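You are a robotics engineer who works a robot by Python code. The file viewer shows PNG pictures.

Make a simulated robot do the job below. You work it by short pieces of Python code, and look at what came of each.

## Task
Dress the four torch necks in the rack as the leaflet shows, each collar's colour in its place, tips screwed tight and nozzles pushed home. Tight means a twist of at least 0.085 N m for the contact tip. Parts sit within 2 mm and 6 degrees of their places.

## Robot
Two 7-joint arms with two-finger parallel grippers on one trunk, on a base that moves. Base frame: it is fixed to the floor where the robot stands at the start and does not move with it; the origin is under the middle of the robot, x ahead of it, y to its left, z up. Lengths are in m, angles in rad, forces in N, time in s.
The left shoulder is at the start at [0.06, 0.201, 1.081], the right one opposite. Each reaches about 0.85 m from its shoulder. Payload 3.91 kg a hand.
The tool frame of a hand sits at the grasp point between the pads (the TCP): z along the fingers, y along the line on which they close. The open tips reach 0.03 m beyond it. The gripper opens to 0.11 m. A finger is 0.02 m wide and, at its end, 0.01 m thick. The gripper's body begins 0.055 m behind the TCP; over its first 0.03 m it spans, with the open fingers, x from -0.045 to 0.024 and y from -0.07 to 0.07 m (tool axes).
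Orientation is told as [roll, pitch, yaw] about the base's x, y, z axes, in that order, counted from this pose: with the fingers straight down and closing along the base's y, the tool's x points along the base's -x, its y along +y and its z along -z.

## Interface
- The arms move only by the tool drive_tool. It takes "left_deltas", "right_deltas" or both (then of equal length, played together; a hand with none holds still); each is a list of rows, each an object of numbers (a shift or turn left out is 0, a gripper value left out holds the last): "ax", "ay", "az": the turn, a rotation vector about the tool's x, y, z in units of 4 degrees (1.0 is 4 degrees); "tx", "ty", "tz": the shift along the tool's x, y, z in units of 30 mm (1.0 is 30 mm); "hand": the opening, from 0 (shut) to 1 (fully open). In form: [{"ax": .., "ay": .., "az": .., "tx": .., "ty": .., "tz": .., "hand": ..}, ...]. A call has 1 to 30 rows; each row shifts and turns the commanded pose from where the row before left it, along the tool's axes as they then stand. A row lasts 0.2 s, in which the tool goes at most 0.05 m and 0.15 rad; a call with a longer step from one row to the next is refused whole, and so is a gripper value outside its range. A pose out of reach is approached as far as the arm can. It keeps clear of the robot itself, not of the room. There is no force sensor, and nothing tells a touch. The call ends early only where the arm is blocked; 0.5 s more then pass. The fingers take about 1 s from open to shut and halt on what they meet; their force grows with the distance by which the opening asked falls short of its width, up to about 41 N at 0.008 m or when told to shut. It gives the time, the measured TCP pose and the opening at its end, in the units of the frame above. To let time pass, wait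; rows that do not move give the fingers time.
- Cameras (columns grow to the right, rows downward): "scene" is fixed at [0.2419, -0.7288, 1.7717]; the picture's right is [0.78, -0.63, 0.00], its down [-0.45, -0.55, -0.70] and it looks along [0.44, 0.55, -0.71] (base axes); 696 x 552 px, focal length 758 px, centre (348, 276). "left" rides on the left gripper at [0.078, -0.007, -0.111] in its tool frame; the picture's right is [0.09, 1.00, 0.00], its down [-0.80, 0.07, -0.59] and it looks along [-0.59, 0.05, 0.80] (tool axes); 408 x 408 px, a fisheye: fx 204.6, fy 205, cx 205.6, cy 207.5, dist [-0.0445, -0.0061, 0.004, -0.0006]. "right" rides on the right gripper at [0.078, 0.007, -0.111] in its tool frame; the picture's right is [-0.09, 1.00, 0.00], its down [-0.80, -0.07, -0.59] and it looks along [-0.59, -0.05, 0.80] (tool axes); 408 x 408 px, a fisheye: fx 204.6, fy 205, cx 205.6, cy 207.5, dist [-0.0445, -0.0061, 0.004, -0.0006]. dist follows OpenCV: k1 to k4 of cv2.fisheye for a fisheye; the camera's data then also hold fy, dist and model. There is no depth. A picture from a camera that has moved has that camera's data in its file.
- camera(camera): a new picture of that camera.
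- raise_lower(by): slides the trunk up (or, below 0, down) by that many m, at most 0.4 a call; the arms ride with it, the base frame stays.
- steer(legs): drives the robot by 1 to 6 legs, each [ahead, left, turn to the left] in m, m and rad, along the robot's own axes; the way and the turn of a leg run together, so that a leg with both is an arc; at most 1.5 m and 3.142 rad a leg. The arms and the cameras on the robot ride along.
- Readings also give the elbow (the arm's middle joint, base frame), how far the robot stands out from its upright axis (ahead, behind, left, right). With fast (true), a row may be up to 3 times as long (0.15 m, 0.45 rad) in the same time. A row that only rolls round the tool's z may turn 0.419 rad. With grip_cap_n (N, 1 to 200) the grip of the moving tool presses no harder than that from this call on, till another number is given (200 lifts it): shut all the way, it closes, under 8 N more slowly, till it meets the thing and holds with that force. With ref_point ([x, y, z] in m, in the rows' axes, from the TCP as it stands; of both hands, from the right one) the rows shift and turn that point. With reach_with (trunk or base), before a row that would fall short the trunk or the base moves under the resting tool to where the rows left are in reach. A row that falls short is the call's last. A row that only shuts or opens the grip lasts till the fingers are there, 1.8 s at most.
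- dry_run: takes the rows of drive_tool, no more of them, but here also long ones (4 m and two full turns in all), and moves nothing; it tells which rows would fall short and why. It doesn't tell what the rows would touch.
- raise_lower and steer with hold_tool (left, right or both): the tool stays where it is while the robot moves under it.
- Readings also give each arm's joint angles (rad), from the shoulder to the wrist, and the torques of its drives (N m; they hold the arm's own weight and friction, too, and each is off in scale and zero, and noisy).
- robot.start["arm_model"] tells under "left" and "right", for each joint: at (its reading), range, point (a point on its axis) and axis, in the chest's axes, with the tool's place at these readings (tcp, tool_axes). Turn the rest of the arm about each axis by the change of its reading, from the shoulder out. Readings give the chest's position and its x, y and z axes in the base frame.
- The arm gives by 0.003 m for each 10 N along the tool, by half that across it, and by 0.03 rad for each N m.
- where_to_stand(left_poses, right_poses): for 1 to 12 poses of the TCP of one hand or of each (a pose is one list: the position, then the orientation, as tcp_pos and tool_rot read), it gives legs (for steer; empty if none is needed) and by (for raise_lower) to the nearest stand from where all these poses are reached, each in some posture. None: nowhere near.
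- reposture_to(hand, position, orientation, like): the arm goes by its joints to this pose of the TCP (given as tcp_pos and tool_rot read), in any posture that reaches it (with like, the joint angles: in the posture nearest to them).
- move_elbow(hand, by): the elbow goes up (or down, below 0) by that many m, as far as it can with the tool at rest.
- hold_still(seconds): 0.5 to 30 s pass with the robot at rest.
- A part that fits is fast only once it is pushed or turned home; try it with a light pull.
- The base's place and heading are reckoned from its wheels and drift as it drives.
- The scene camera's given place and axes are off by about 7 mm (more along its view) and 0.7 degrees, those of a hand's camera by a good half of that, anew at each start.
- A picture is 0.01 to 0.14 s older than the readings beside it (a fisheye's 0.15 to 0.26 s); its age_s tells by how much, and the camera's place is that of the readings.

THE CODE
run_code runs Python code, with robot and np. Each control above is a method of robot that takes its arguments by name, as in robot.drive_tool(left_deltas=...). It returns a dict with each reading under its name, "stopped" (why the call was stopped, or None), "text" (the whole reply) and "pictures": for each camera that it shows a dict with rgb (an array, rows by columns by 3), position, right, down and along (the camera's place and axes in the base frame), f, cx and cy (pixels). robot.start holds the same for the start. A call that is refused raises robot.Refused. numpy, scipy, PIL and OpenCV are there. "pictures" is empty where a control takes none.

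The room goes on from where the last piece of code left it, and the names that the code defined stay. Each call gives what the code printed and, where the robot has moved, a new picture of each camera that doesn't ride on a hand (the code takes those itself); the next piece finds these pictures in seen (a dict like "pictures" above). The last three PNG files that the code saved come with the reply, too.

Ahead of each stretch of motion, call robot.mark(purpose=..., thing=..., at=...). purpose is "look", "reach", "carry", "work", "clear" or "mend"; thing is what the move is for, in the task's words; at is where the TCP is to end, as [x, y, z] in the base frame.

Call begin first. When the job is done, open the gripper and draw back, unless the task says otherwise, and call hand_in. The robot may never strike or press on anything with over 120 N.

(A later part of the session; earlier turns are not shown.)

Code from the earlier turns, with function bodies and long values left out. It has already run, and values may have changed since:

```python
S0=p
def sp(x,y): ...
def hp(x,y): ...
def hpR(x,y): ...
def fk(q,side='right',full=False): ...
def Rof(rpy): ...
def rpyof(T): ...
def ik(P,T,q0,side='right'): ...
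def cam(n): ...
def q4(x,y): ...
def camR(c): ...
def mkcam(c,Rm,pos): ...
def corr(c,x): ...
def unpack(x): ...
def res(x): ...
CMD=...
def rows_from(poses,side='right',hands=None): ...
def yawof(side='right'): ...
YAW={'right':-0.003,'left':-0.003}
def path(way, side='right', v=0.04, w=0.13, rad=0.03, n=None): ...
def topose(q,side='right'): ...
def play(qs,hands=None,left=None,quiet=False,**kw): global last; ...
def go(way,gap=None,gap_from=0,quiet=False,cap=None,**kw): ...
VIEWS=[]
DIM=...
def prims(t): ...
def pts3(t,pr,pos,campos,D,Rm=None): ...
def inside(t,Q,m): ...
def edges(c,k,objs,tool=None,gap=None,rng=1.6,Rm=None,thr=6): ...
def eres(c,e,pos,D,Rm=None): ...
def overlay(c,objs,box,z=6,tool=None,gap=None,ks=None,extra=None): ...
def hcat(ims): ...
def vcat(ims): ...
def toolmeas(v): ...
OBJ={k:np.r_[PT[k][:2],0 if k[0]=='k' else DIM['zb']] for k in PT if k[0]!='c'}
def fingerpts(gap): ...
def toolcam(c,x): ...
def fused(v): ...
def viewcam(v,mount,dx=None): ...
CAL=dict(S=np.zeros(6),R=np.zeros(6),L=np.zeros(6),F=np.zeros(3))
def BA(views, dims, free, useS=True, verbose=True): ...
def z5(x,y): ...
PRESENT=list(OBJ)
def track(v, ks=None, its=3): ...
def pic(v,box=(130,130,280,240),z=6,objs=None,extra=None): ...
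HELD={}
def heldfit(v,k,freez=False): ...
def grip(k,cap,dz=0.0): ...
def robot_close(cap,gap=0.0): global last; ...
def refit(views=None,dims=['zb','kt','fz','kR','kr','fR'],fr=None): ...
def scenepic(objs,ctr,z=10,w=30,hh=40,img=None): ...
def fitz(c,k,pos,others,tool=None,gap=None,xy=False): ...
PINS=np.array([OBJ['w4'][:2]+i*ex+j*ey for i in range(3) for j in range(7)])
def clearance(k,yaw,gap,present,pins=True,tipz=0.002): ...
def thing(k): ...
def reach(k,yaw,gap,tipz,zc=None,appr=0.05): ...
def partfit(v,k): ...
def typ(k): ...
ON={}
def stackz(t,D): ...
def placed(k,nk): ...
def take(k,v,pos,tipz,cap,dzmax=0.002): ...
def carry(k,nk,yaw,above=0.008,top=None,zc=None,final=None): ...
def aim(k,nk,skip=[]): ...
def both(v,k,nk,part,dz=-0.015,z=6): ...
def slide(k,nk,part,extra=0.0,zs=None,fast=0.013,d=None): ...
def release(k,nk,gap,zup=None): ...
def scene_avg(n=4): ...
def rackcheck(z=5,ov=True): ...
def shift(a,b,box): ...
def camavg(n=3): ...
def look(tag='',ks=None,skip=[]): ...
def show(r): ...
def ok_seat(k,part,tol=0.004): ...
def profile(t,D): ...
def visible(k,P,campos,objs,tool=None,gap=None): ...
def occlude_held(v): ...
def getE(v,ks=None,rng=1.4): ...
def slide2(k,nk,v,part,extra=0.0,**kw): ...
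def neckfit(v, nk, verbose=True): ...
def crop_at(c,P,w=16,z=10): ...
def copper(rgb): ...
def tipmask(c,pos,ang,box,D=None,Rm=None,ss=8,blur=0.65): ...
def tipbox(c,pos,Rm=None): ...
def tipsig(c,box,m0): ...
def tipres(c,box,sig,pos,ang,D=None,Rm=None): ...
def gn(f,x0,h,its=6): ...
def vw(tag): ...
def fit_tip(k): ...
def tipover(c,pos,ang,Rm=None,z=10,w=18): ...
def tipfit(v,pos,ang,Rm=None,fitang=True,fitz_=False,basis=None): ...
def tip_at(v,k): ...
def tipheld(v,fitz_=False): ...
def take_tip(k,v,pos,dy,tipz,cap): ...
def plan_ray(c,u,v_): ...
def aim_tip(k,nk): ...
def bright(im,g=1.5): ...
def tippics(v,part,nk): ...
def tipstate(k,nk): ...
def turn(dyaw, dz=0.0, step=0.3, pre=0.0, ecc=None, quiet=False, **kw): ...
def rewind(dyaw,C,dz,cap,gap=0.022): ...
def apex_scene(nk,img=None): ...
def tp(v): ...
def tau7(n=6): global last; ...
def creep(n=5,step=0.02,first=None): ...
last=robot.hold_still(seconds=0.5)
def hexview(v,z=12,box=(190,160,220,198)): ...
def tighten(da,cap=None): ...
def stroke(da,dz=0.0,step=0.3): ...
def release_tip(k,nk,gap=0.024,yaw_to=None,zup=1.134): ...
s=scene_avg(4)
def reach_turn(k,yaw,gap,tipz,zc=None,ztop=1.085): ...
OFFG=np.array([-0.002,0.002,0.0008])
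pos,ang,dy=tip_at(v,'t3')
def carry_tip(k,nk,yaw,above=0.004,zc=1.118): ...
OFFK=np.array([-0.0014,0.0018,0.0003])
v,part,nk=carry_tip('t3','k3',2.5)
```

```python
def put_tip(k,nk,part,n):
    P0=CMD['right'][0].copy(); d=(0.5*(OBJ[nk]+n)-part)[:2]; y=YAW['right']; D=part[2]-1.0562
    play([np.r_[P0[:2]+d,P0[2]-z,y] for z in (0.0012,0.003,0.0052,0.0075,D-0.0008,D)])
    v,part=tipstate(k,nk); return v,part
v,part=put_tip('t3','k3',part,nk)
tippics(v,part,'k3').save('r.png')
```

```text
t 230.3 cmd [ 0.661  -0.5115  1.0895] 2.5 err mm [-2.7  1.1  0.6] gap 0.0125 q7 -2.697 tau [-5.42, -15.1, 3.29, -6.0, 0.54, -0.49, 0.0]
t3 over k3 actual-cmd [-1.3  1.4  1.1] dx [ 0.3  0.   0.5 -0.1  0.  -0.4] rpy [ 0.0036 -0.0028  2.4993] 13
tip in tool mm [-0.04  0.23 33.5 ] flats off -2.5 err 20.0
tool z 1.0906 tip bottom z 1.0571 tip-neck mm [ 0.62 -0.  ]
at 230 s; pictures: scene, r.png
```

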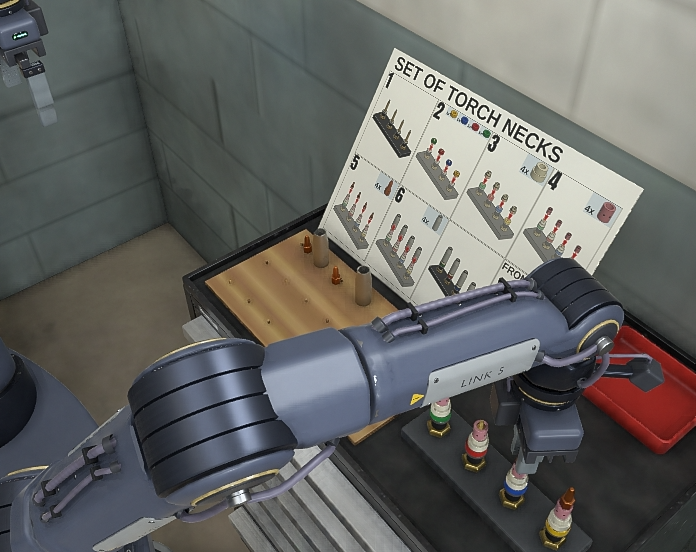

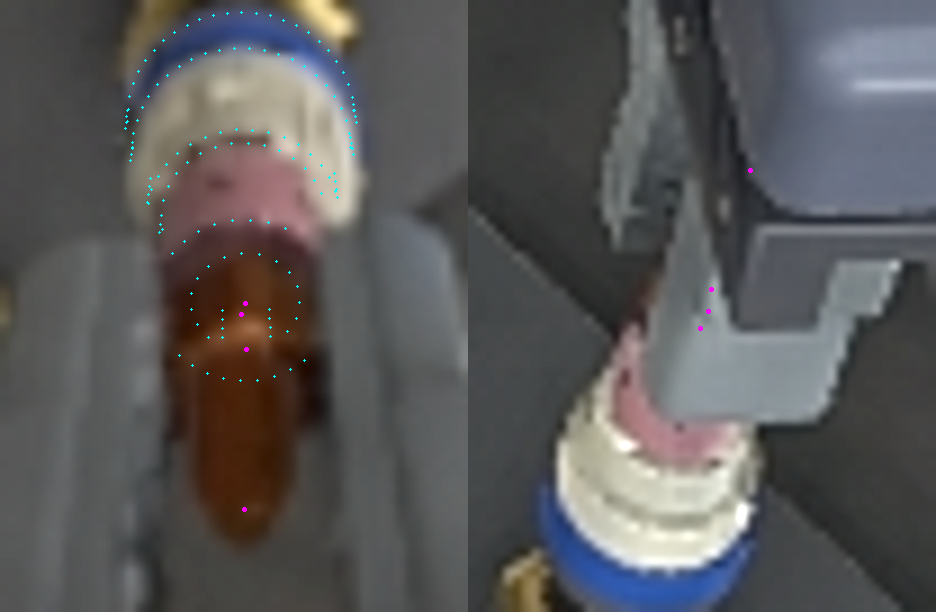

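```python
def sideforce(r):
    q=np.array(r['right_joint angles']); J=np.array([(fk(q+np.eye(7)[i]*1e-5)[0]+fk(q+np.eye(7)[i]*1e-5)[1]@[0,0,.025]-fk(q)[0]-fk(q)[1]@[0,0,.025])/1e-5 for i in (4,5)])
    return -np.linalg.solve(J[:,:2],np.array(r['right_joint torques'][4:6])-[0.02,0.02])
def ease(n,a=0.6,b=0.5):
    w=np.ones(n); w[0]=a; w[-1]=b; return np.cumsum(w)/w.sum()
def report(r):
    lag=(r['right_tool_rot'][2]-YAW['right']+np.pi)%(2*np.pi)-np.pi
    print('t',r['time'],'yaw',round(YAW['right'],2),'q7',r['right_joint angles'][6],'lag',round(lag,3),'tau7',r['right_joint torques'][6],'gap',r['right_finger_gap'],'z err',round((r['right_tcp_pos'][2]-CMD['right'][0][2])*1e3,1),'side N',sideforce(r).round(1),'cmd',CMD['right'][0].round(4))
def run(da,dz,e=np.zeros(2),dxy=np.zeros(2)):
    P0=CMD['right'][0].copy(); y0=YAW['right']; e=np.r_[e,0]; C=P0+Rof([0,0,y0])@e; n=int(np.ceil(da/0.40+0.9))
    qs=[np.r_[(C-Rof([0,0,y0-s_*da])@e)[:2]+dxy*min(1,5*s_),P0[2]-dz*(0.5*s_+0.5*min(1,4*s_)),y0-s_*da] for s_ in ease(n)]
    r=play(qs,quiet=True); report(r); return r
def regrip(da,C,z,cap,gap=0.021):
    P0=CMD['right'][0].copy(); y0=YAW['right']; tgt=np.r_[C,z]; n=int(np.ceil(da/0.40+0.9))
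    qs=[np.r_[P0,y0]]+[np.r_[P0+(tgt-P0)*min(1,(i+1)/5),y0+s_*da] for i,s_ in enumerate(ease(n))]; hs=[gap]*len(qs)
    r=play(qs+[qs[-1]],hs+[0.0],quiet=True,grip_cap_n=cap); report(r); return r
F=sideforce(last); print(F)
robot.mark(purpose='work',thing='contact tip',at=[0.6588,-0.5103,1.087])
e=np.array([-0.0005,0.0001]); r=run(np.radians(330),0.0012,e,F*0.00012)
C=(CMD['right'][0]+Rof([0,0,YAW['right']])@np.r_[e,0])[:2]+sideforce(r)*0.0001
v=look('t3 over k3'); a=[tp(v)]; print('centre cmd',C,'neck-cmd',(OBJ['k3'][:2]-C)*1e3)
r=regrip(np.radians(315),C,1.0882,25)
r=run(np.radians(315),0.0011); v=look('t3 over k3'); a.append(tp(v))
hcat(a).save('r.png')
```

```text
[-2.61780683 -1.81823817]
t 233.9 yaw -3.26 q7 2.735 lag 0.001 tau7 0.01 gap 0.0124 z err 0.9 side N [-1.8 -1.2] cmd [ 0.6608 -0.5114  1.0883]
t3 over k3 actual-cmd [-2.1  1.3  0.1] dx [ 0.3 -0.3 -0.5 -0.2  0.7  1.3] rpy [-3.0000e-03 -1.3000e-03  3.0267e+00] 14
centre cmd [ 0.6600851  -0.51160606] neck-cmd [-1.29073692  1.28501559]
t 238.8 yaw 2.24 q7 -2.454 lag 0.01 tau7 -0.02 gap 0.0124 z err 1.1 side N [-1.  -0.9] cmd [ 0.6601 -0.5116  1.0882]
t 242.2 yaw -3.26 q7 2.726 lag 0.004 tau7 0.02 gap 0.0124 z err 1.4 side N [-1.7 -1.7] cmd [ 0.6601 -0.5116  1.0871]
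t3 over k3 actual-cmd [-1.6  1.4  1.5] dx [ 0.2 -0.6  0.4  0.3  0.3  1.1] rpy [-1.6000e-03 -3.7000e-03  3.0297e+00] 13
at 242 s; pictures: scene, r.png
```

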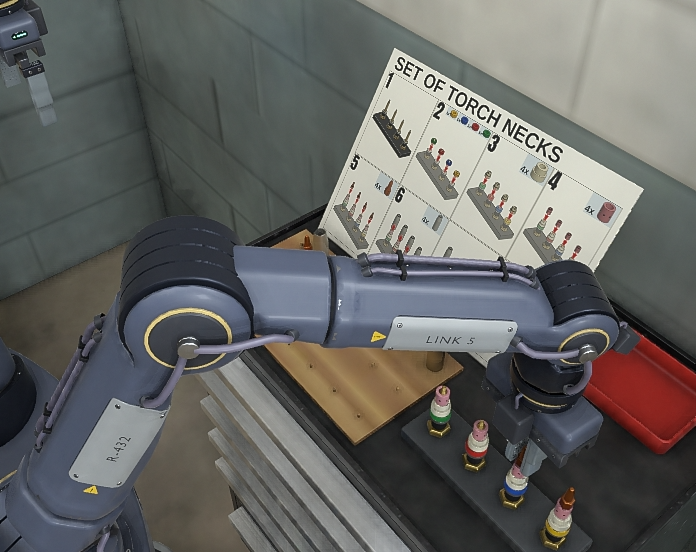

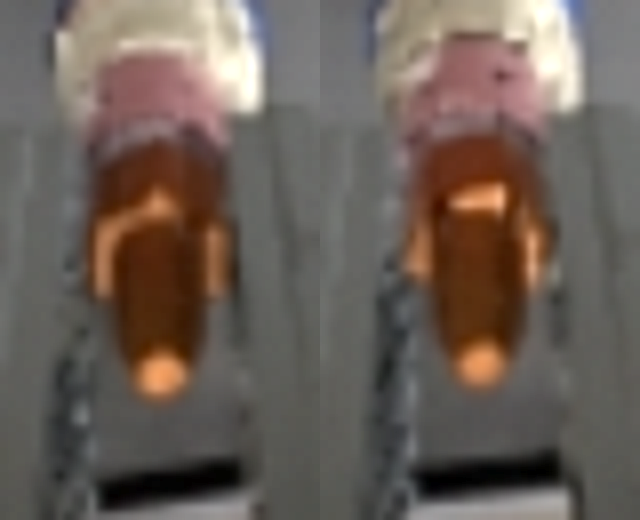

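```python
a=a[-1:]
for z in (1.0876,1.087):
    C=CMD['right'][0][:2]+sideforce(last)*0.00012
    r=regrip(np.radians(315),C,z,25)
    r=run(np.radians(315),0.0011); v=look('t3 over k3'); a.append(tp(v))
    if r['right_joint torques'][6]>0.11: break
hcat(a).save('r.png')
```

```text
t 246.9 yaw 2.24 q7 -2.459 lag 0.008 tau7 -0.01 gap 0.0124 z err 0.8 side N [-1.  -0.9] cmd [ 0.6599 -0.5118  1.0876]
t 250.5 yaw -3.26 q7 2.742 lag 0.002 tau7 0.03 gap 0.012 z err 1.9 side N [-1.  -1.6] cmd [ 0.6599 -0.5118  1.0865]
t3 over k3 actual-cmd [-1.5  1.8  2.4] dx [-0.1  0.  -0.  -0.7  1.1  0.2] rpy [-1.7000e-03 -5.5000e-03  3.0255e+00] 14
t 255.3 yaw 2.24 q7 -2.447 lag 0.002 tau7 0.08 gap 0.0123 z err 1.9 side N [-0.6 -0.8] cmd [ 0.6598 -0.512   1.087 ]
t 258.9 yaw -3.26 q7 2.733 lag 0.001 tau7 0.07 gap 0.012 z err 2.3 side N [-1.2 -1.8] cmd [ 0.6598 -0.512   1.0859]
t3 over k3 actual-cmd [-1.3  2.1  2.4] dx [-0.1 -0.4 -0.8 -0.7  0.9  0.6] rpy [ 2.0000e-04 -5.2000e-03  3.0256e+00] 14
at 259 s; pictures: scene, r.png
```

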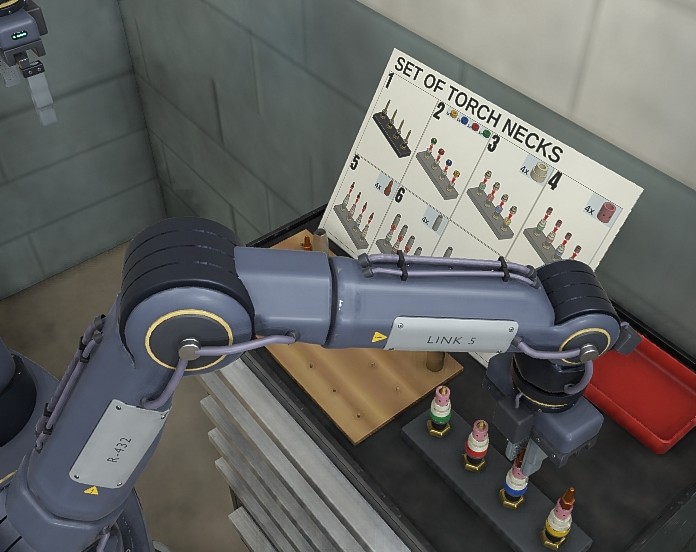

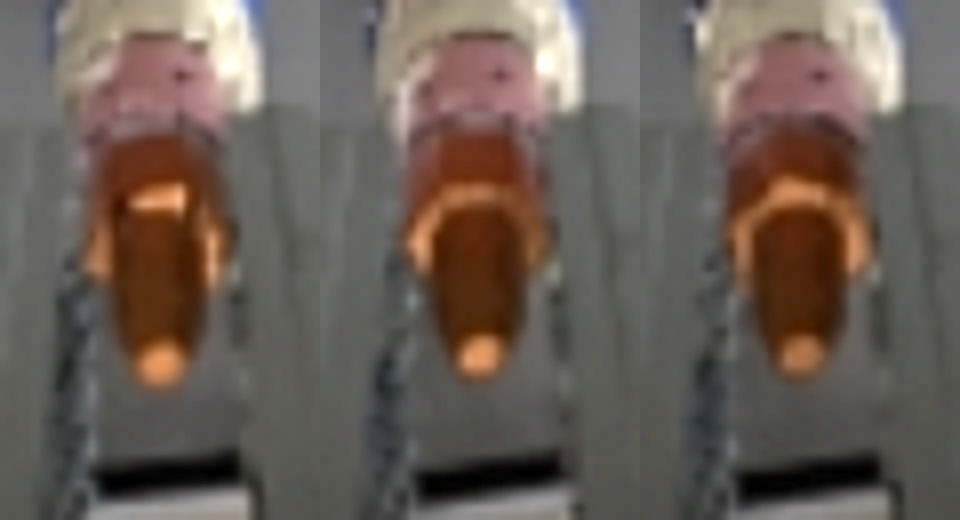

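```python
def step(da):
    P0=CMD['right'][0].copy(); y0=YAW['right']; tail=[0.05,0.02]; main=da-sum(tail); n=int(np.ceil(main/0.3)); st=np.cumsum([main/n]*n+tail)
    r=play([np.r_[P0,y0-a] for a in st],quiet=True); report(r); return r
def finish(ymin=-3.2,da=0.45):
    hi=0
    while YAW['right']-da>ymin:
        r=step(da if hi==0 else 0.2); t=r['right_joint torques'][6]
        hi=hi+1 if t>=0.15 else 0
        if hi>=2: print('tight'); return True
    return False
C=CMD['right'][0][:2]+sideforce(last)*0.00012
r=regrip(np.radians(315),C,1.0865,200)
r=run(YAW['right']-0.21,0.0005); v=look('t3 over k3'); print(apex_scene('k3')); a=[tp(v),bright(scenepic({},np.r_[OBJ['k3'][:2],1.06],z=10,w=18,hh=26),1.3)]
ok=finish(); v=look('t3 over k3'); a.append(tp(v)); hcat(a).save('r.png')
```

```text
t 263.4 yaw 2.24 q7 -2.456 lag 0.009 tau7 0.07 gap 0.012 z err 1.8 side N [ 0.2 -0.2] cmd [ 0.6596 -0.5122  1.0865]
t 265.0 yaw 0.21 q7 -0.517 lag 0.004 tau7 0.06 gap 0.012 z err 2.0 side N [ 3.  -0.7] cmd [ 0.6596 -0.5122  1.086 ]
t3 over k3 actual-cmd [-0.5  2.5  2.9] dx [ 0.3  0.3  0.2  0.2 -0.3  0.4] rpy [-0.0018 -0.0015  0.2127] 13
(np.float64(1.0508749498762537), np.float64(0.00014341702510864082), np.float64(4.110596949403777))
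t 266.1 yaw -0.24 q7 -0.089 lag 0.001 tau7 0.1 gap 0.012 z err 2.0 side N [ 2.2 -2. ] cmd [ 0.6596 -0.5122  1.086 ]
t 267.2 yaw -0.69 q7 0.335 lag 0.003 tau7 0.14 gap 0.012 z err 2.0 side N [ 1.4 -2.4] cmd [ 0.6596 -0.5122  1.086 ]
t 268.2 yaw -1.14 q7 0.759 lag 0.006 tau7 0.17 gap 0.012 z err 1.9 side N [ 1.6 -2.5] cmd [ 0.6596 -0.5122  1.086 ]
t 269.1 yaw -1.34 q7 0.949 lag 0.005 tau7 0.18 gap 0.012 z err 1.9 side N [ 1.7 -2.8] cmd [ 0.6596 -0.5122  1.086 ]
tight
t3 over k3 actual-cmd [-1.4  2.3  3.1] dx [-0.1  0.1  0.4  0.1 -0.2  2. ] rpy [-0.0034 -0.0048 -1.3339] 14
at 269 s; pictures: scene, r.png
```

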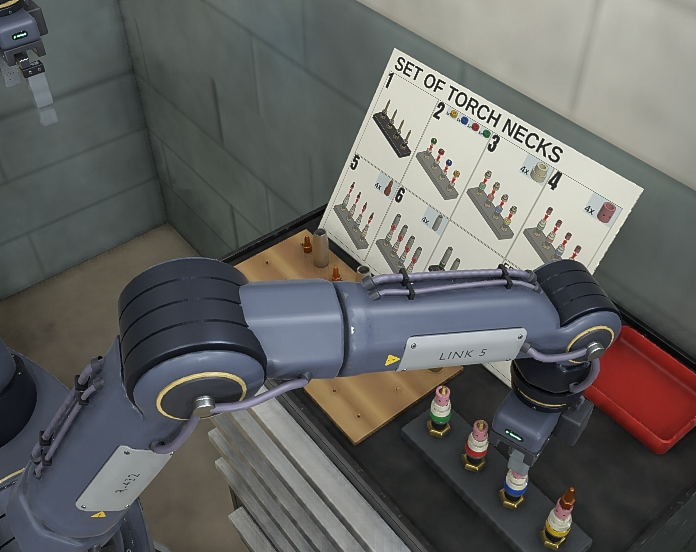

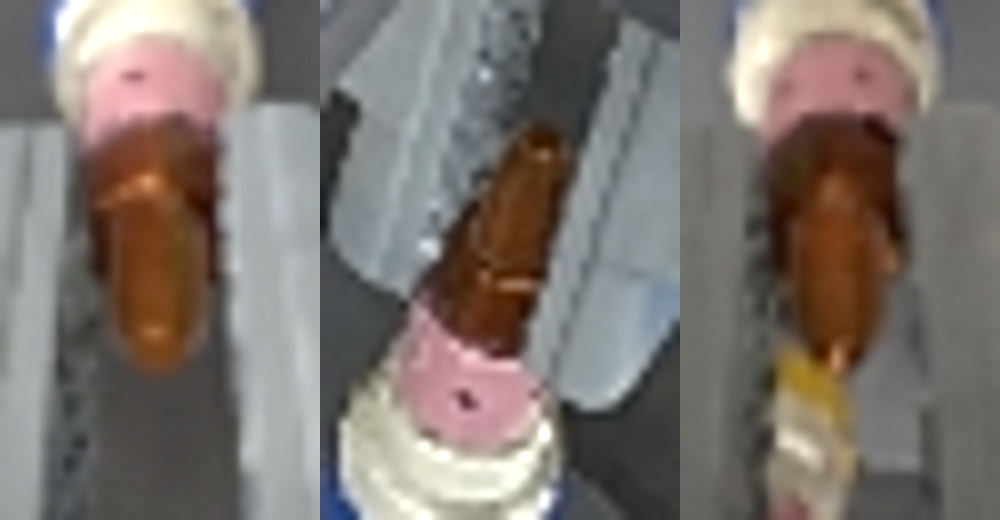

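```python
step(0.3)
release_tip('t3','k3',yaw_to=YAW['right']+0.25)
def reach_turn(k,yaw,gap,tipz,zc=None,ztop=1.085):
    P0=CMD['right'][0].copy(); g=np.r_[OBJ[k][:2],DIM['zb']+0.03+tipz]; t=g-OFFG; y0=YAW['right']
    robot.mark(purpose='reach',thing=thing(k),at=g.round(4).tolist())
    zc=P0[2] if zc is None else zc
    fr=np.clip((-0.355-P0[1])/(t[1]-P0[1]),0.05,0.9)
    way=[[P0[0]+fr*(t[0]-P0[0]),P0[1]+fr*(t[1]-P0[1]),zc,y0+fr*(yaw-y0)],[t[0],t[1],ztop,yaw],[t[0],t[1],t[2]+0.02,yaw]]
    qs=path(way,v=0.042,w=0.145,rad=0.02)[:-1]+[np.r_[t[:2],t[2]+dz,yaw] for dz in (0.02,0.007,0.0,0.0)]
    assert len(qs)<=30,len(qs)
    play(qs,[gap]*len(qs))
    return look('at '+k)
pres=[j for j in PRESENT if j not in ON]
print([(y_,round(clearance('t2',np.radians(y_),0.024,pres,False)[0]*1e3)) for y_ in (-76,44,60,104)],np.round(PINS[np.argmin(np.linalg.norm(PINS-OBJ['t2'][:2],axis=1))]-OBJ['t2'][:2],4))
OFFG=np.array([-0.0023,0.002,0.0005])
v=reach_turn('t2',np.radians(43.6),0.024,0.0055)
pos,ang,dy=tip_at(v,'t2'); s=scene_avg(4); print(apex_scene('k3',s),apex_scene('k4',s))
hcat([tipover(viewcam(v,CAL['R'])[0],pos,ang,z=7,w=36),pic(v,(110,110,300,240),4),bright(overlay(s,{},(490,435,590,552),4),1.2)]).save('r.png')
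```

```text
t 269.9 yaw -1.64 q7 1.223 lag 0.007 tau7 0.2 gap 0.0121 z err 1.9 side N [-0.  -1.5] cmd [ 0.6596 -0.5122  1.086 ]
[(-76, 20), (44, 14), (60, 21), (104, 20)] [ 0.0068 -0.0053]
t 276.3 cmd [ 0.7278 -0.1078  1.002 ] 0.761 err mm [-4.6  2.9  2.4] gap 0.0241 q7 -0.168 tau [-5.41, -17.16, 1.37, -5.25, 0.08, -0.06, -0.01]
at t2 actual-cmd [-3.7  3.8  2.8] dx [ 0.3  1.1 -0.4  0.9 -0.1  0.8] rpy [0.0029 0.0022 0.7599] 2
t2 seen-map [-0.14 -0.2   0.  ] in tool [ 0.41 -2.44 37.8 ] flats off deg 1.1 err 11.9
(np.float64(1.0525634253257379), np.float64(0.00012920385507452512), np.float64(4.2683878925900025)) (np.float64(1.0528775424244128), np.float64(0.00018023412002781677), np.float64(3.75696193659069))
at 276 s; pictures: scene, r.png
```

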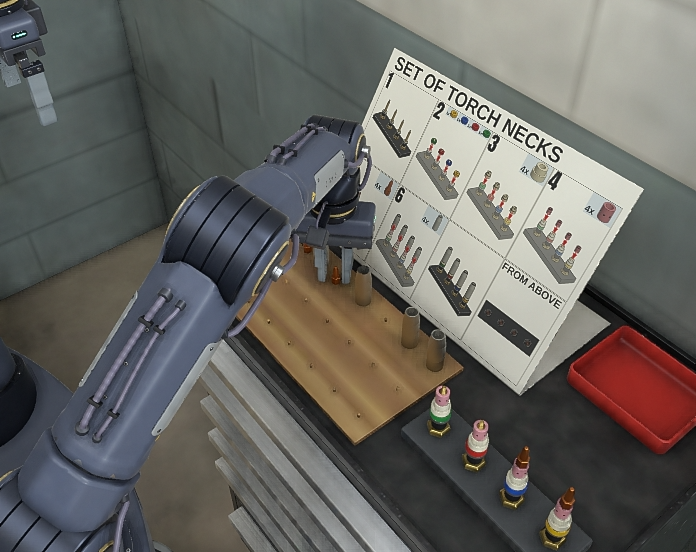

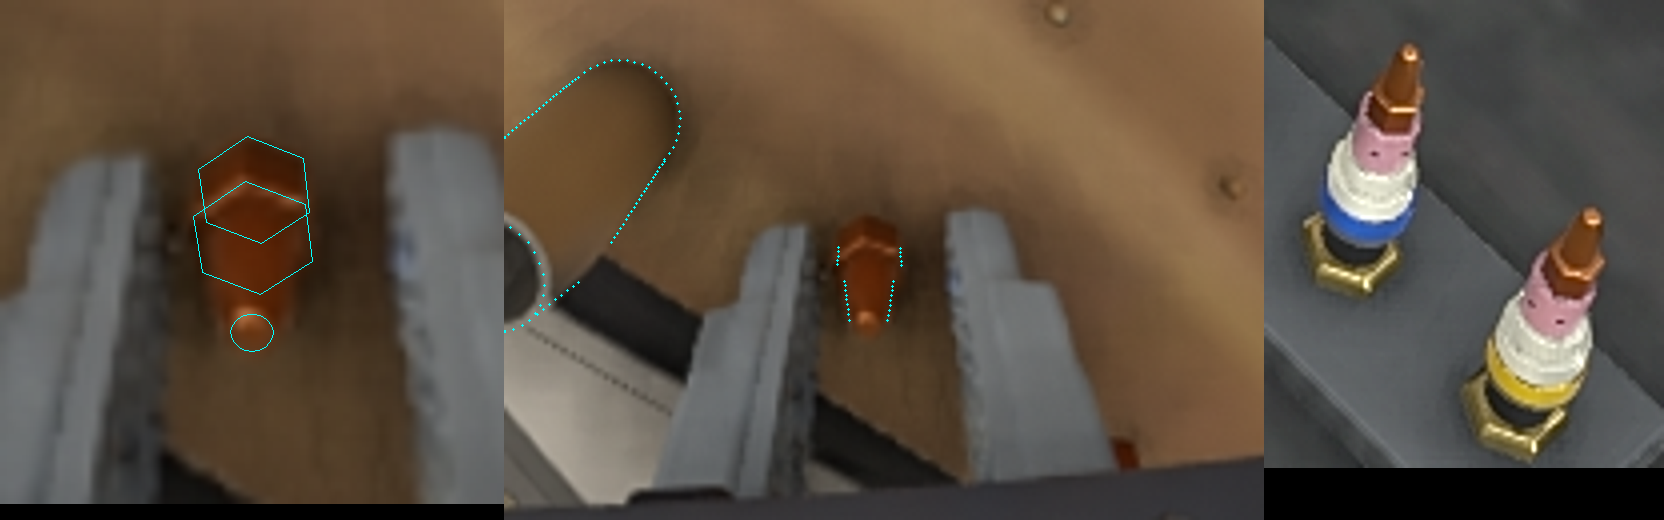

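```python
v=take_tip('t2',v,pos,0.0,0.0055,25)
assert 0.0115<last['right_finger_gap']<0.0138
OFFK=np.array([-0.0017,0.0012,0.0003])
v,part,nk=carry_tip('t2','k2',2.62,zc=1.121)
tippics(v,part,'k2').save('r.png')
```

```text
t 281.6 cmd [ 0.7291 -0.1098  1.    ] 0.761 err mm [-2.9  3.   2.3] gap 0.0157 q7 -0.18 tau [-6.98, -16.37, 2.35, -5.18, 0.56, 0.11, 0.0]
gripped t2 actual-cmd [-2.7  1.9  2.6] dx [ 0.  -0.  -0.1 -0.4 -0.1  0.7] rpy [7.000e-04 2.700e-03 7.659e-01] 2
tip in tool mm [-0.48  1.23 35.56] flats off -3.6 err 22.9
Traceback (most recent call last):
  File "code85", line 3, in <module>
    assert 0.0115<last['right_finger_gap']<0.0138
           ^^^^^^^^^^^^^^^^^^^^^^^^^^^^^^^^^^^^^^
AssertionError
at 283 s; pictures: scene
```

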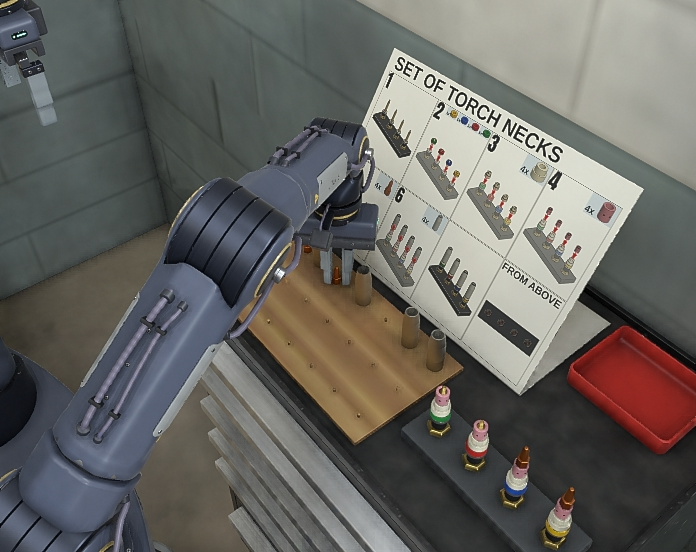

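```python
PRESENT.append('t2'); a=bright(overlay(VIEWS[-1]['c'],{},(180,150,235,210),8),1.5)
robot.mark(purpose='mend',thing='contact tip',at=[0.7255,-0.1058,1.0])
P0=CMD['right'][0].copy(); y0=YAW['right']; y1=np.radians(128)
qs=[np.r_[P0,y0]]+[np.r_[P0+np.array([0.0002,-0.0002,-0.0015])*s_,y0+(y1-y0)*s_] for s_ in ease(6)]; qs.append(qs[-1])
play(qs,[0.025]*len(qs))
v=look('at t2'); pos,ang,dy=tip_at(v,'t2')
hcat([a,bright(tipover(viewcam(v,CAL['R'])[0],pos,ang,z=7,w=36),1.4),pic(v,(110,110,300,240),4)]).save('r.png')
```

```text
t 284.8 cmd [ 0.7293 -0.11    0.9985] 2.234 err mm [-3.3  3.5  1.7] gap 0.025 q7 -1.536 tau [-5.53, -17.2, 2.7, -4.86, 0.01, 0.09, -0.01]
at t2 actual-cmd [-3.7  3.3  2.8] dx [-0.6 -0.   0.2 -0.5  0.2 -0.4] rpy [0.0061 0.     2.2395] 2
t2 seen-map [-2.35 -0.89  0.  ] in tool [-1.52  1.62 34.29] flats off deg -19.4 err 14.1
at 285 s; pictures: scene, r.png
```

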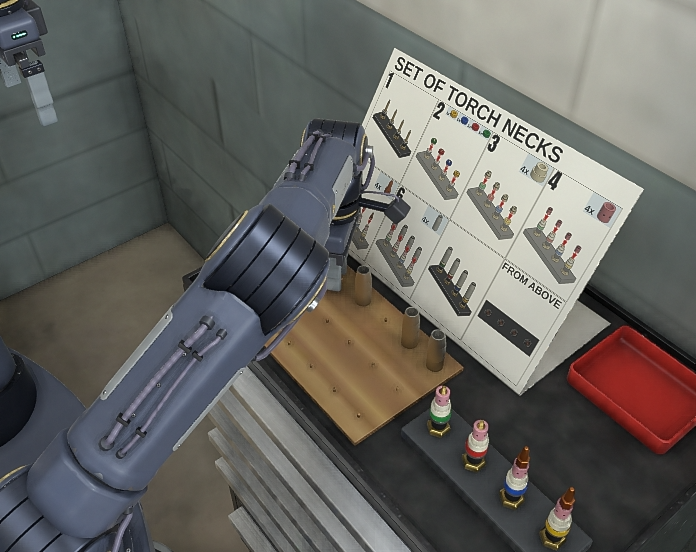

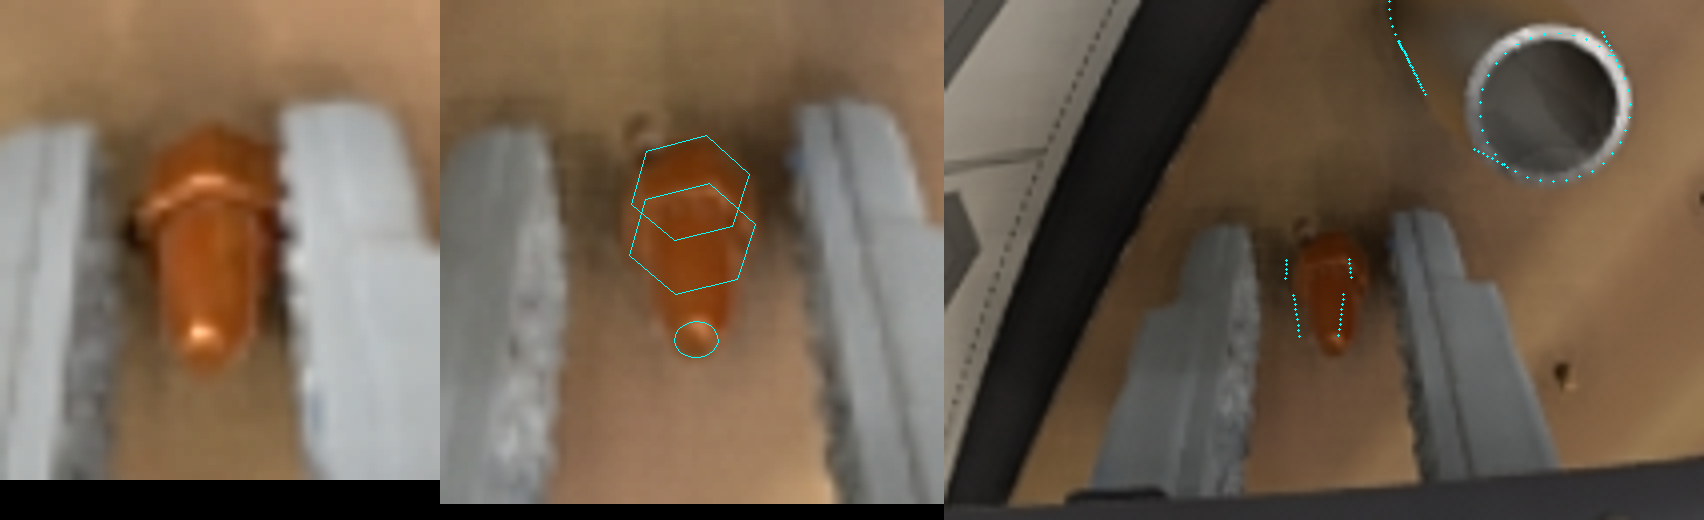

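```python
c,tool=viewcam(v,CAL['R']); pos2=pos-tool[1]@[0,0.0008,0]; OBJ['t2'][:2]=pos[:2]
robot.mark(purpose='reach',thing='contact tip',at=[0.7235,-0.1065,1.001])
v=take_tip('t2',v,pos2,np.radians(9),0.0037,25)
bright(overlay(v['c'],{},(175,150,235,215),8),1.5).save('r.png')
```

```text
t 286.0 cmd [ 0.7275 -0.1095  0.9979] 2.391 err mm [-3.9  2.3  4.1] gap 0.0121 q7 -1.684 tau [-5.7, -17.21, 2.5, -5.66, -0.08, -0.01, -0.04]
gripped t2 actual-cmd [-2.4  2.5  4. ] dx [ 0.3  0.5  0.3  0.5 -1.1 -0.6] rpy [ 0.0034 -0.0029  2.3992] 3
tip in tool mm [-1.02  0.42 34.92] flats off 4.0 err 29.3
at 286 s; pictures: scene, r.png
```

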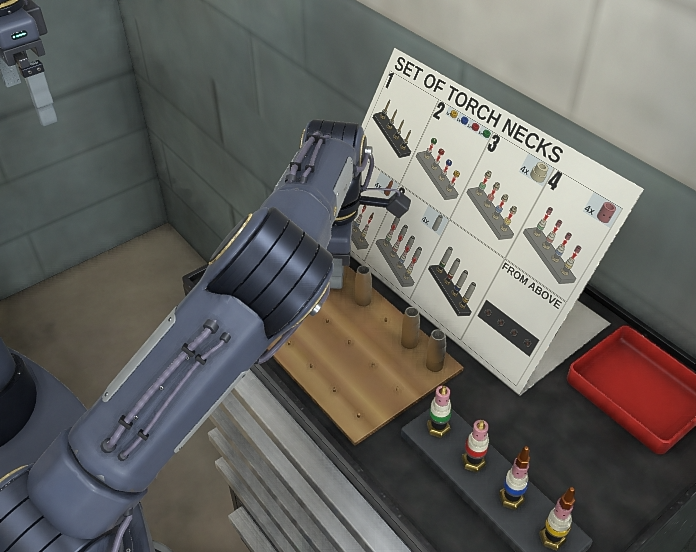

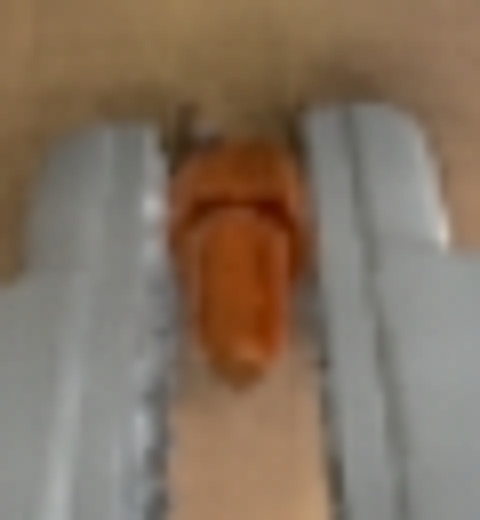

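```python
OFFK=np.array([-0.0017,0.0016,0.0015])
v,part,nk=carry_tip('t2','k2',2.62,above=0.005,zc=1.121)
tippics(v,part,'k2').save('r.png')
```

```text
t 289.5 cmd [ 0.6621 -0.4519  1.1016] 2.62 err mm [0.1 4.3 3.6] gap 0.0121 q7 -2.623 tau [-4.52, -14.42, 2.26, -5.37, -0.04, -0.01, 0.03]
t2 over k2 actual-cmd [-0.4  2.4  2.7] dx [-0.5 -1.4 -0.5 -1.2  0.9  0.7] rpy [ 0.0045 -0.0049  2.6236] 13
tip in tool mm [-0.72  0.09 34.92] flats off 1.3 err 21.6
k2 seen-map mm [ 0.58 -0.08]
tip bottom z 1.0694 tip-neck(map) mm [1.51 0.9 ] tip-neck(seen) [0.94 0.97]
at 290 s; pictures: scene, r.png
```

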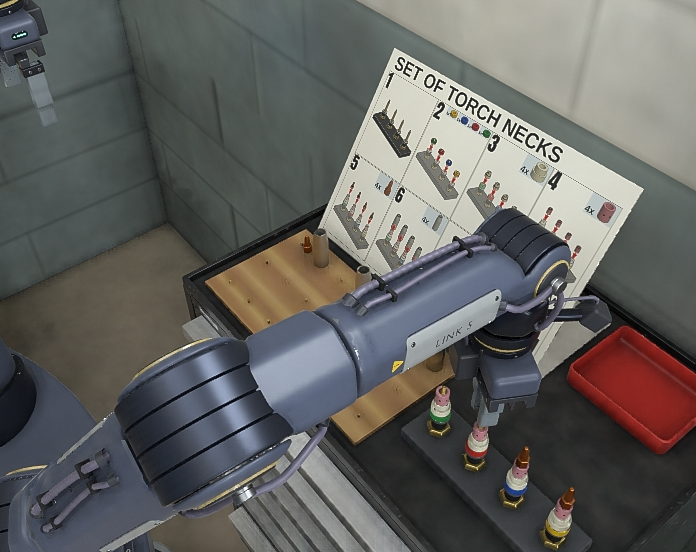

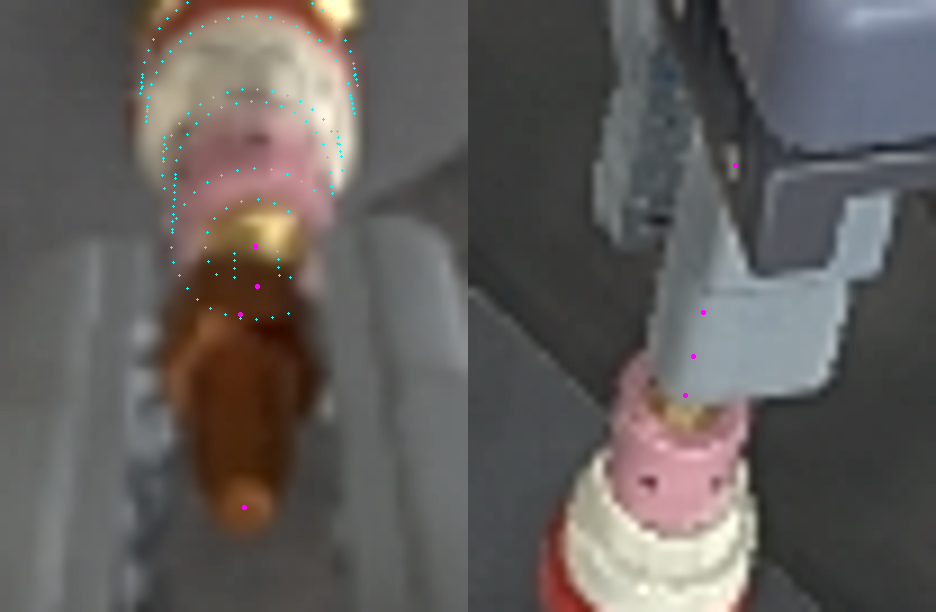

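```python
def put_tip(k,nk,part,n):
    P0=CMD['right'][0].copy(); d=(0.5*(OBJ[nk]+n)-part)[:2]; y=YAW['right']; D=part[2]-1.0562; z0=max(0.001,part[2]-1.0665)
    play([np.r_[P0[:2]+d,P0[2]-z,y] for z in (z0,z0+0.0015,z0+0.0038,z0+0.0063,D-0.001,D)])
    v,part=tipstate(k,nk); print('side',sideforce(last).round(1)); return v,part
v,part=put_tip('t2','k2',part,nk)
tippics(v,part,'k2').save('r.png')
```

```text
t 290.9 cmd [ 0.6609 -0.4528  1.0884] 2.62 err mm [-1.9  3.7  3.2] gap 0.0121 q7 -2.621 tau [-4.75, -14.19, 2.49, -5.49, 0.07, -0.16, 0.05]
t2 over k2 actual-cmd [-0.8  2.5  4.1] dx [ 0.3 -0.6  1.1  1.  -0.1 -0.2] rpy [ 2.5000e-03 -5.5000e-03  2.6226e+00] 14
tip in tool mm [-0.36  0.08 34.92] flats off -0.9 err 18.9
tool z 1.0925 tip bottom z 1.0576 tip-neck mm [ 0.18 -0.03]
side [-0.8 -0.2]
at 291 s; pictures: scene, r.png
```

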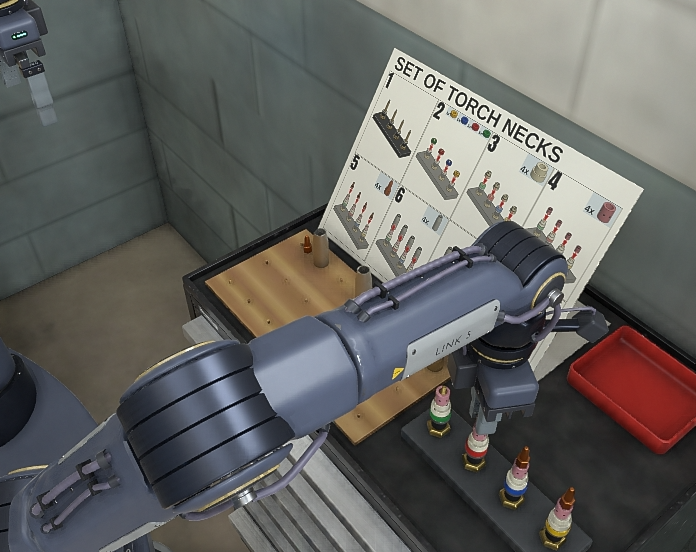

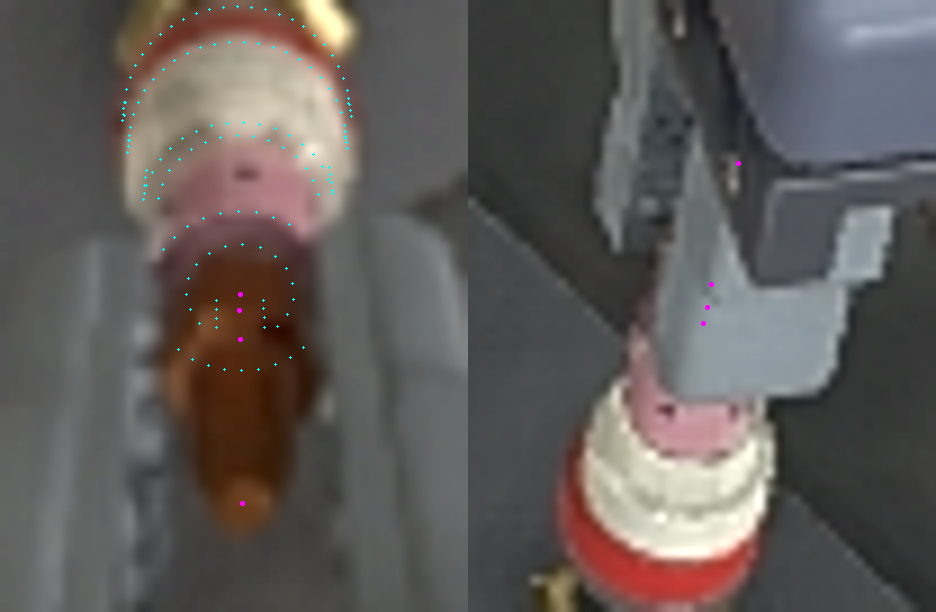

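```python
def rundown(k,nk,e,zs):
    robot.mark(purpose='work',thing='contact tip',at=[round(OBJ[nk][0],4),round(OBJ[nk][1],4),1.088])
    r=run(np.radians(330),0.0016,e,sideforce(last)*0.00012)
    C=(CMD['right'][0]+Rof([0,0,YAW['right']])@np.r_[e,0])[:2]
    v=look(k+' over '+nk); a=[tp(v)]
    for z in zs:
        C=C+sideforce(last)*0.00012
        regrip(np.radians(315),C,z,25)
        r=run(np.radians(315),0.0011); v=look(k+' over '+nk); a.append(tp(v))
        if r['right_joint torques'][6]>0.12: break
    hcat(a).save('r.png')
rundown('t2','k2',np.array([-0.0006,0.0001]),(1.0866,1.086,1.0854))
```

```text
t 294.5 yaw -3.14 q7 2.866 lag -0.001 tau7 0.01 gap 0.0121 z err 3.2 side N [-1.  -2.3] cmd [ 0.6608 -0.4526  1.0868]
t2 over k2 actual-cmd [-1.2  2.4  3.5] dx [-0.3 -0.3  0.7  0.2  0.3  0.9] rpy [ 1.1000e-03  4.0000e-04 -3.1401e+00] 14
t 300.0 yaw 2.36 q7 -2.375 lag 0.011 tau7 -0.05 gap 0.0124 z err 2.9 side N [2.  1.7] cmd [ 0.6601 -0.4529  1.0866]
t 303.4 yaw -3.14 q7 2.859 lag 0.005 tau7 0.01 gap 0.0124 z err 4.4 side N [1.9 1.3] cmd [ 0.6601 -0.4529  1.0855]
t2 over k2 actual-cmd [-1.1  2.4  4.2] dx [-0.1 -0.1  0.5 -0.2  0.2  0.6] rpy [-7.000e-04  4.900e-03 -3.136e+00] 13
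t 308.3 yaw 2.36 q7 -2.375 lag 0.006 tau7 -0.02 gap 0.0124 z err 3.9 side N [4.6 0.3] cmd [ 0.6603 -0.4528  1.086 ]
t 311.7 yaw -3.14 q7 2.854 lag 0.004 tau7 0.01 gap 0.0124 z err 4.2 side N [3.9 0.4] cmd [ 0.6603 -0.4528  1.0849]
t2 over k2 actual-cmd [0.  3.  3.2] dx [-0.  -0.5 -0.   0.1  0.2  2.2] rpy [-2.3000e-03  6.0000e-03 -3.1344e+00] 13
t 316.7 yaw 2.36 q7 -2.377 lag 0.006 tau7 0.05 gap 0.0124 z err 3.3 side N [1.6 0.7] cmd [ 0.6608 -0.4527  1.0854]
t 320.1 yaw -3.14 q7 2.866 lag 0.004 tau7 0.02 gap 0.0121 z err 3.8 side N [1.6 0.1] cmd [ 0.6608 -0.4527  1.0843]
t2 over k2 actual-cmd [-1.3  2.9  4. ] dx [-0.2 -0.6  0.   0.   0.3  1.3] rpy [ 0.0000e+00  1.4000e-03 -3.1351e+00] 14
at 320 s; pictures: scene, r.png
```

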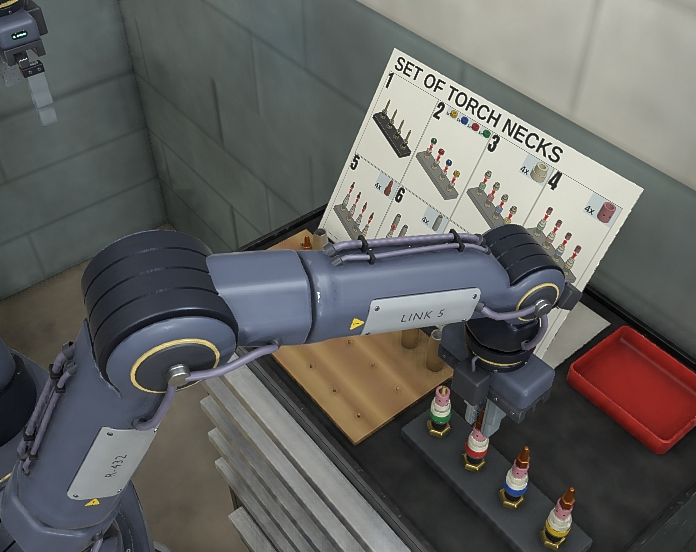

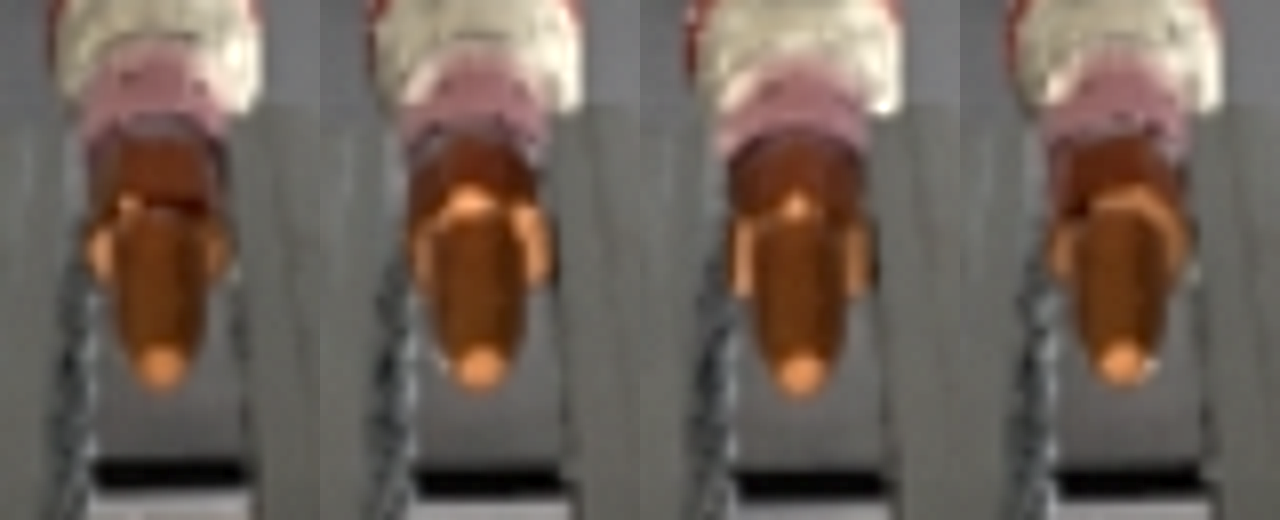

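```python
def finish(ymin=-3.1):
    hi=0; ts=[]
    while YAW['right']-0.3>ymin:
        r=step(0.5 if hi==0 else 0.3); t=r['right_joint torques'][6]; ts.append(t)
        if t>=0.15: hi+=1
        if hi>=3 or (hi>=2 and np.mean(ts[-2:])>=0.19): print('tight'); return True
    return False
C=CMD['right'][0][:2]+sideforce(last)*0.00012
regrip(np.radians(315),C,1.0849,200)
run(np.radians(140),0.0005)
ok=finish(); v=look('t2 over k2'); tp(v).save('r.png')
```

```text
t 324.6 yaw 2.36 q7 -2.375 lag 0.012 tau7 -0.01 gap 0.0119 z err 4.3 side N [1. 1.] cmd [ 0.661  -0.4527  1.0849]
t 326.6 yaw -0.09 q7 -0.04 lag 0.005 tau7 0.1 gap 0.0119 z err 4.5 side N [2.4 1.1] cmd [ 0.661  -0.4527  1.0844]
t 327.8 yaw -0.59 q7 0.435 lag 0.002 tau7 0.15 gap 0.0119 z err 4.5 side N [3.1 1.1] cmd [ 0.661  -0.4527  1.0844]
t 328.7 yaw -0.89 q7 0.719 lag 0.004 tau7 0.2 gap 0.0119 z err 4.5 side N [2.4 0.4] cmd [ 0.661  -0.4527  1.0844]
t 329.7 yaw -1.19 q7 1.007 lag 0.004 tau7 0.19 gap 0.0119 z err 4.3 side N [3.3 1.1] cmd [ 0.661  -0.4527  1.0844]
tight
t2 over k2 actual-cmd [-2.1  3.5  4.5] dx [-1.1 -1.   0.4  0.1  1.7  4.1] rpy [-7.0000e-04 -1.3000e-03 -1.1759e+00] 8
at 330 s; pictures: scene, r.png
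```

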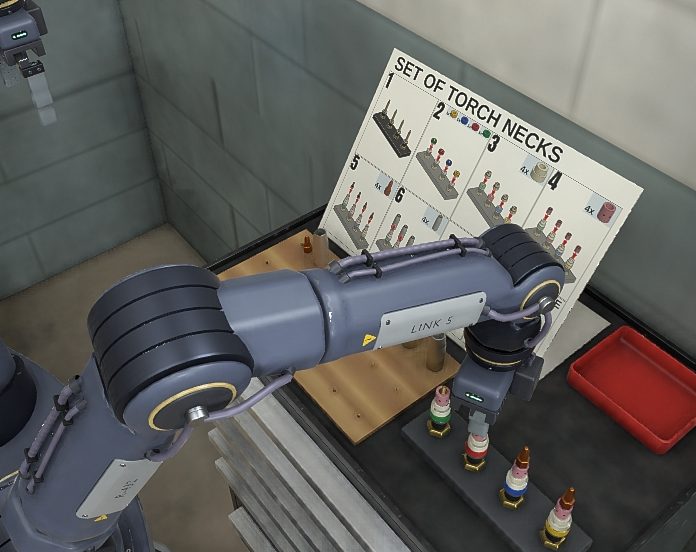

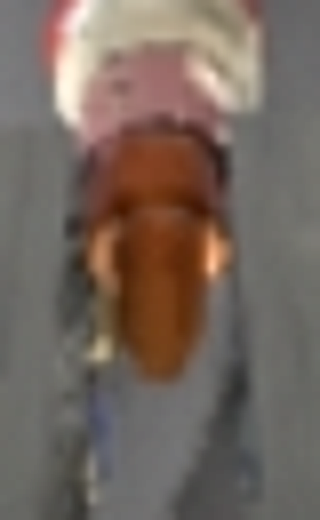

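```python
release_tip('t2','k2',yaw_to=YAW['right']+0.3,zup=1.131)
print(robot.dry_run(right_deltas=rows_from([topose(np.r_[0.7365,-0.029,1.085,1.57]),topose(np.r_[0.7365,-0.029,0.997,1.57])]))['text'])
OFFG=np.array([-0.003,0.0032,0.003])
v=reach_turn('t1',np.radians(90),0.024,0.004)
pos,ang,dy=tip_at(v,'t1'); s=scene_avg(4); print(apex_scene('k2',s),apex_scene('k3',s),apex_scene('k4',s))
hcat([bright(tipover(viewcam(v,CAL['R'])[0],pos,ang,z=7,w=36),1.3),pic(v,(110,110,300,240),4),bright(overlay(s,{},(450,400,590,552),3),1.2)]).save('r.png')
```

```text
every row is in reach
t 336.4 cmd [ 0.7365 -0.0288  0.998 ] 1.571 err mm [-4.7  3.2  3. ] gap 0.0237 q7 -0.803 tau [-5.89, -19.23, 2.3, -4.76, 0.06, -0.01, -0.01]
at t1 actual-cmd [-3.8  3.2  3.1] dx [ 0.2  0.8 -0.4  0.3  0.3  0.2] rpy [ 0.0039 -0.005   1.5751] 2
t1 seen-map [ 0.09 -7.76  0.  ] in tool [ 7.9  -1.04 34.02] flats off deg 24.2 err 497.9
(np.float64(1.0529914322124563), np.float64(0.00021763477215683066), np.float64(3.893684314766713)) (np.float64(1.0525544640390099), np.float64(0.0001416654583131743), np.float64(4.089418782470806)) (np.float64(1.0528125675394633), np.float64(0.0002016637774274241), np.float64(3.829421369525855))
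at 336 s; pictures: scene, r.png
```

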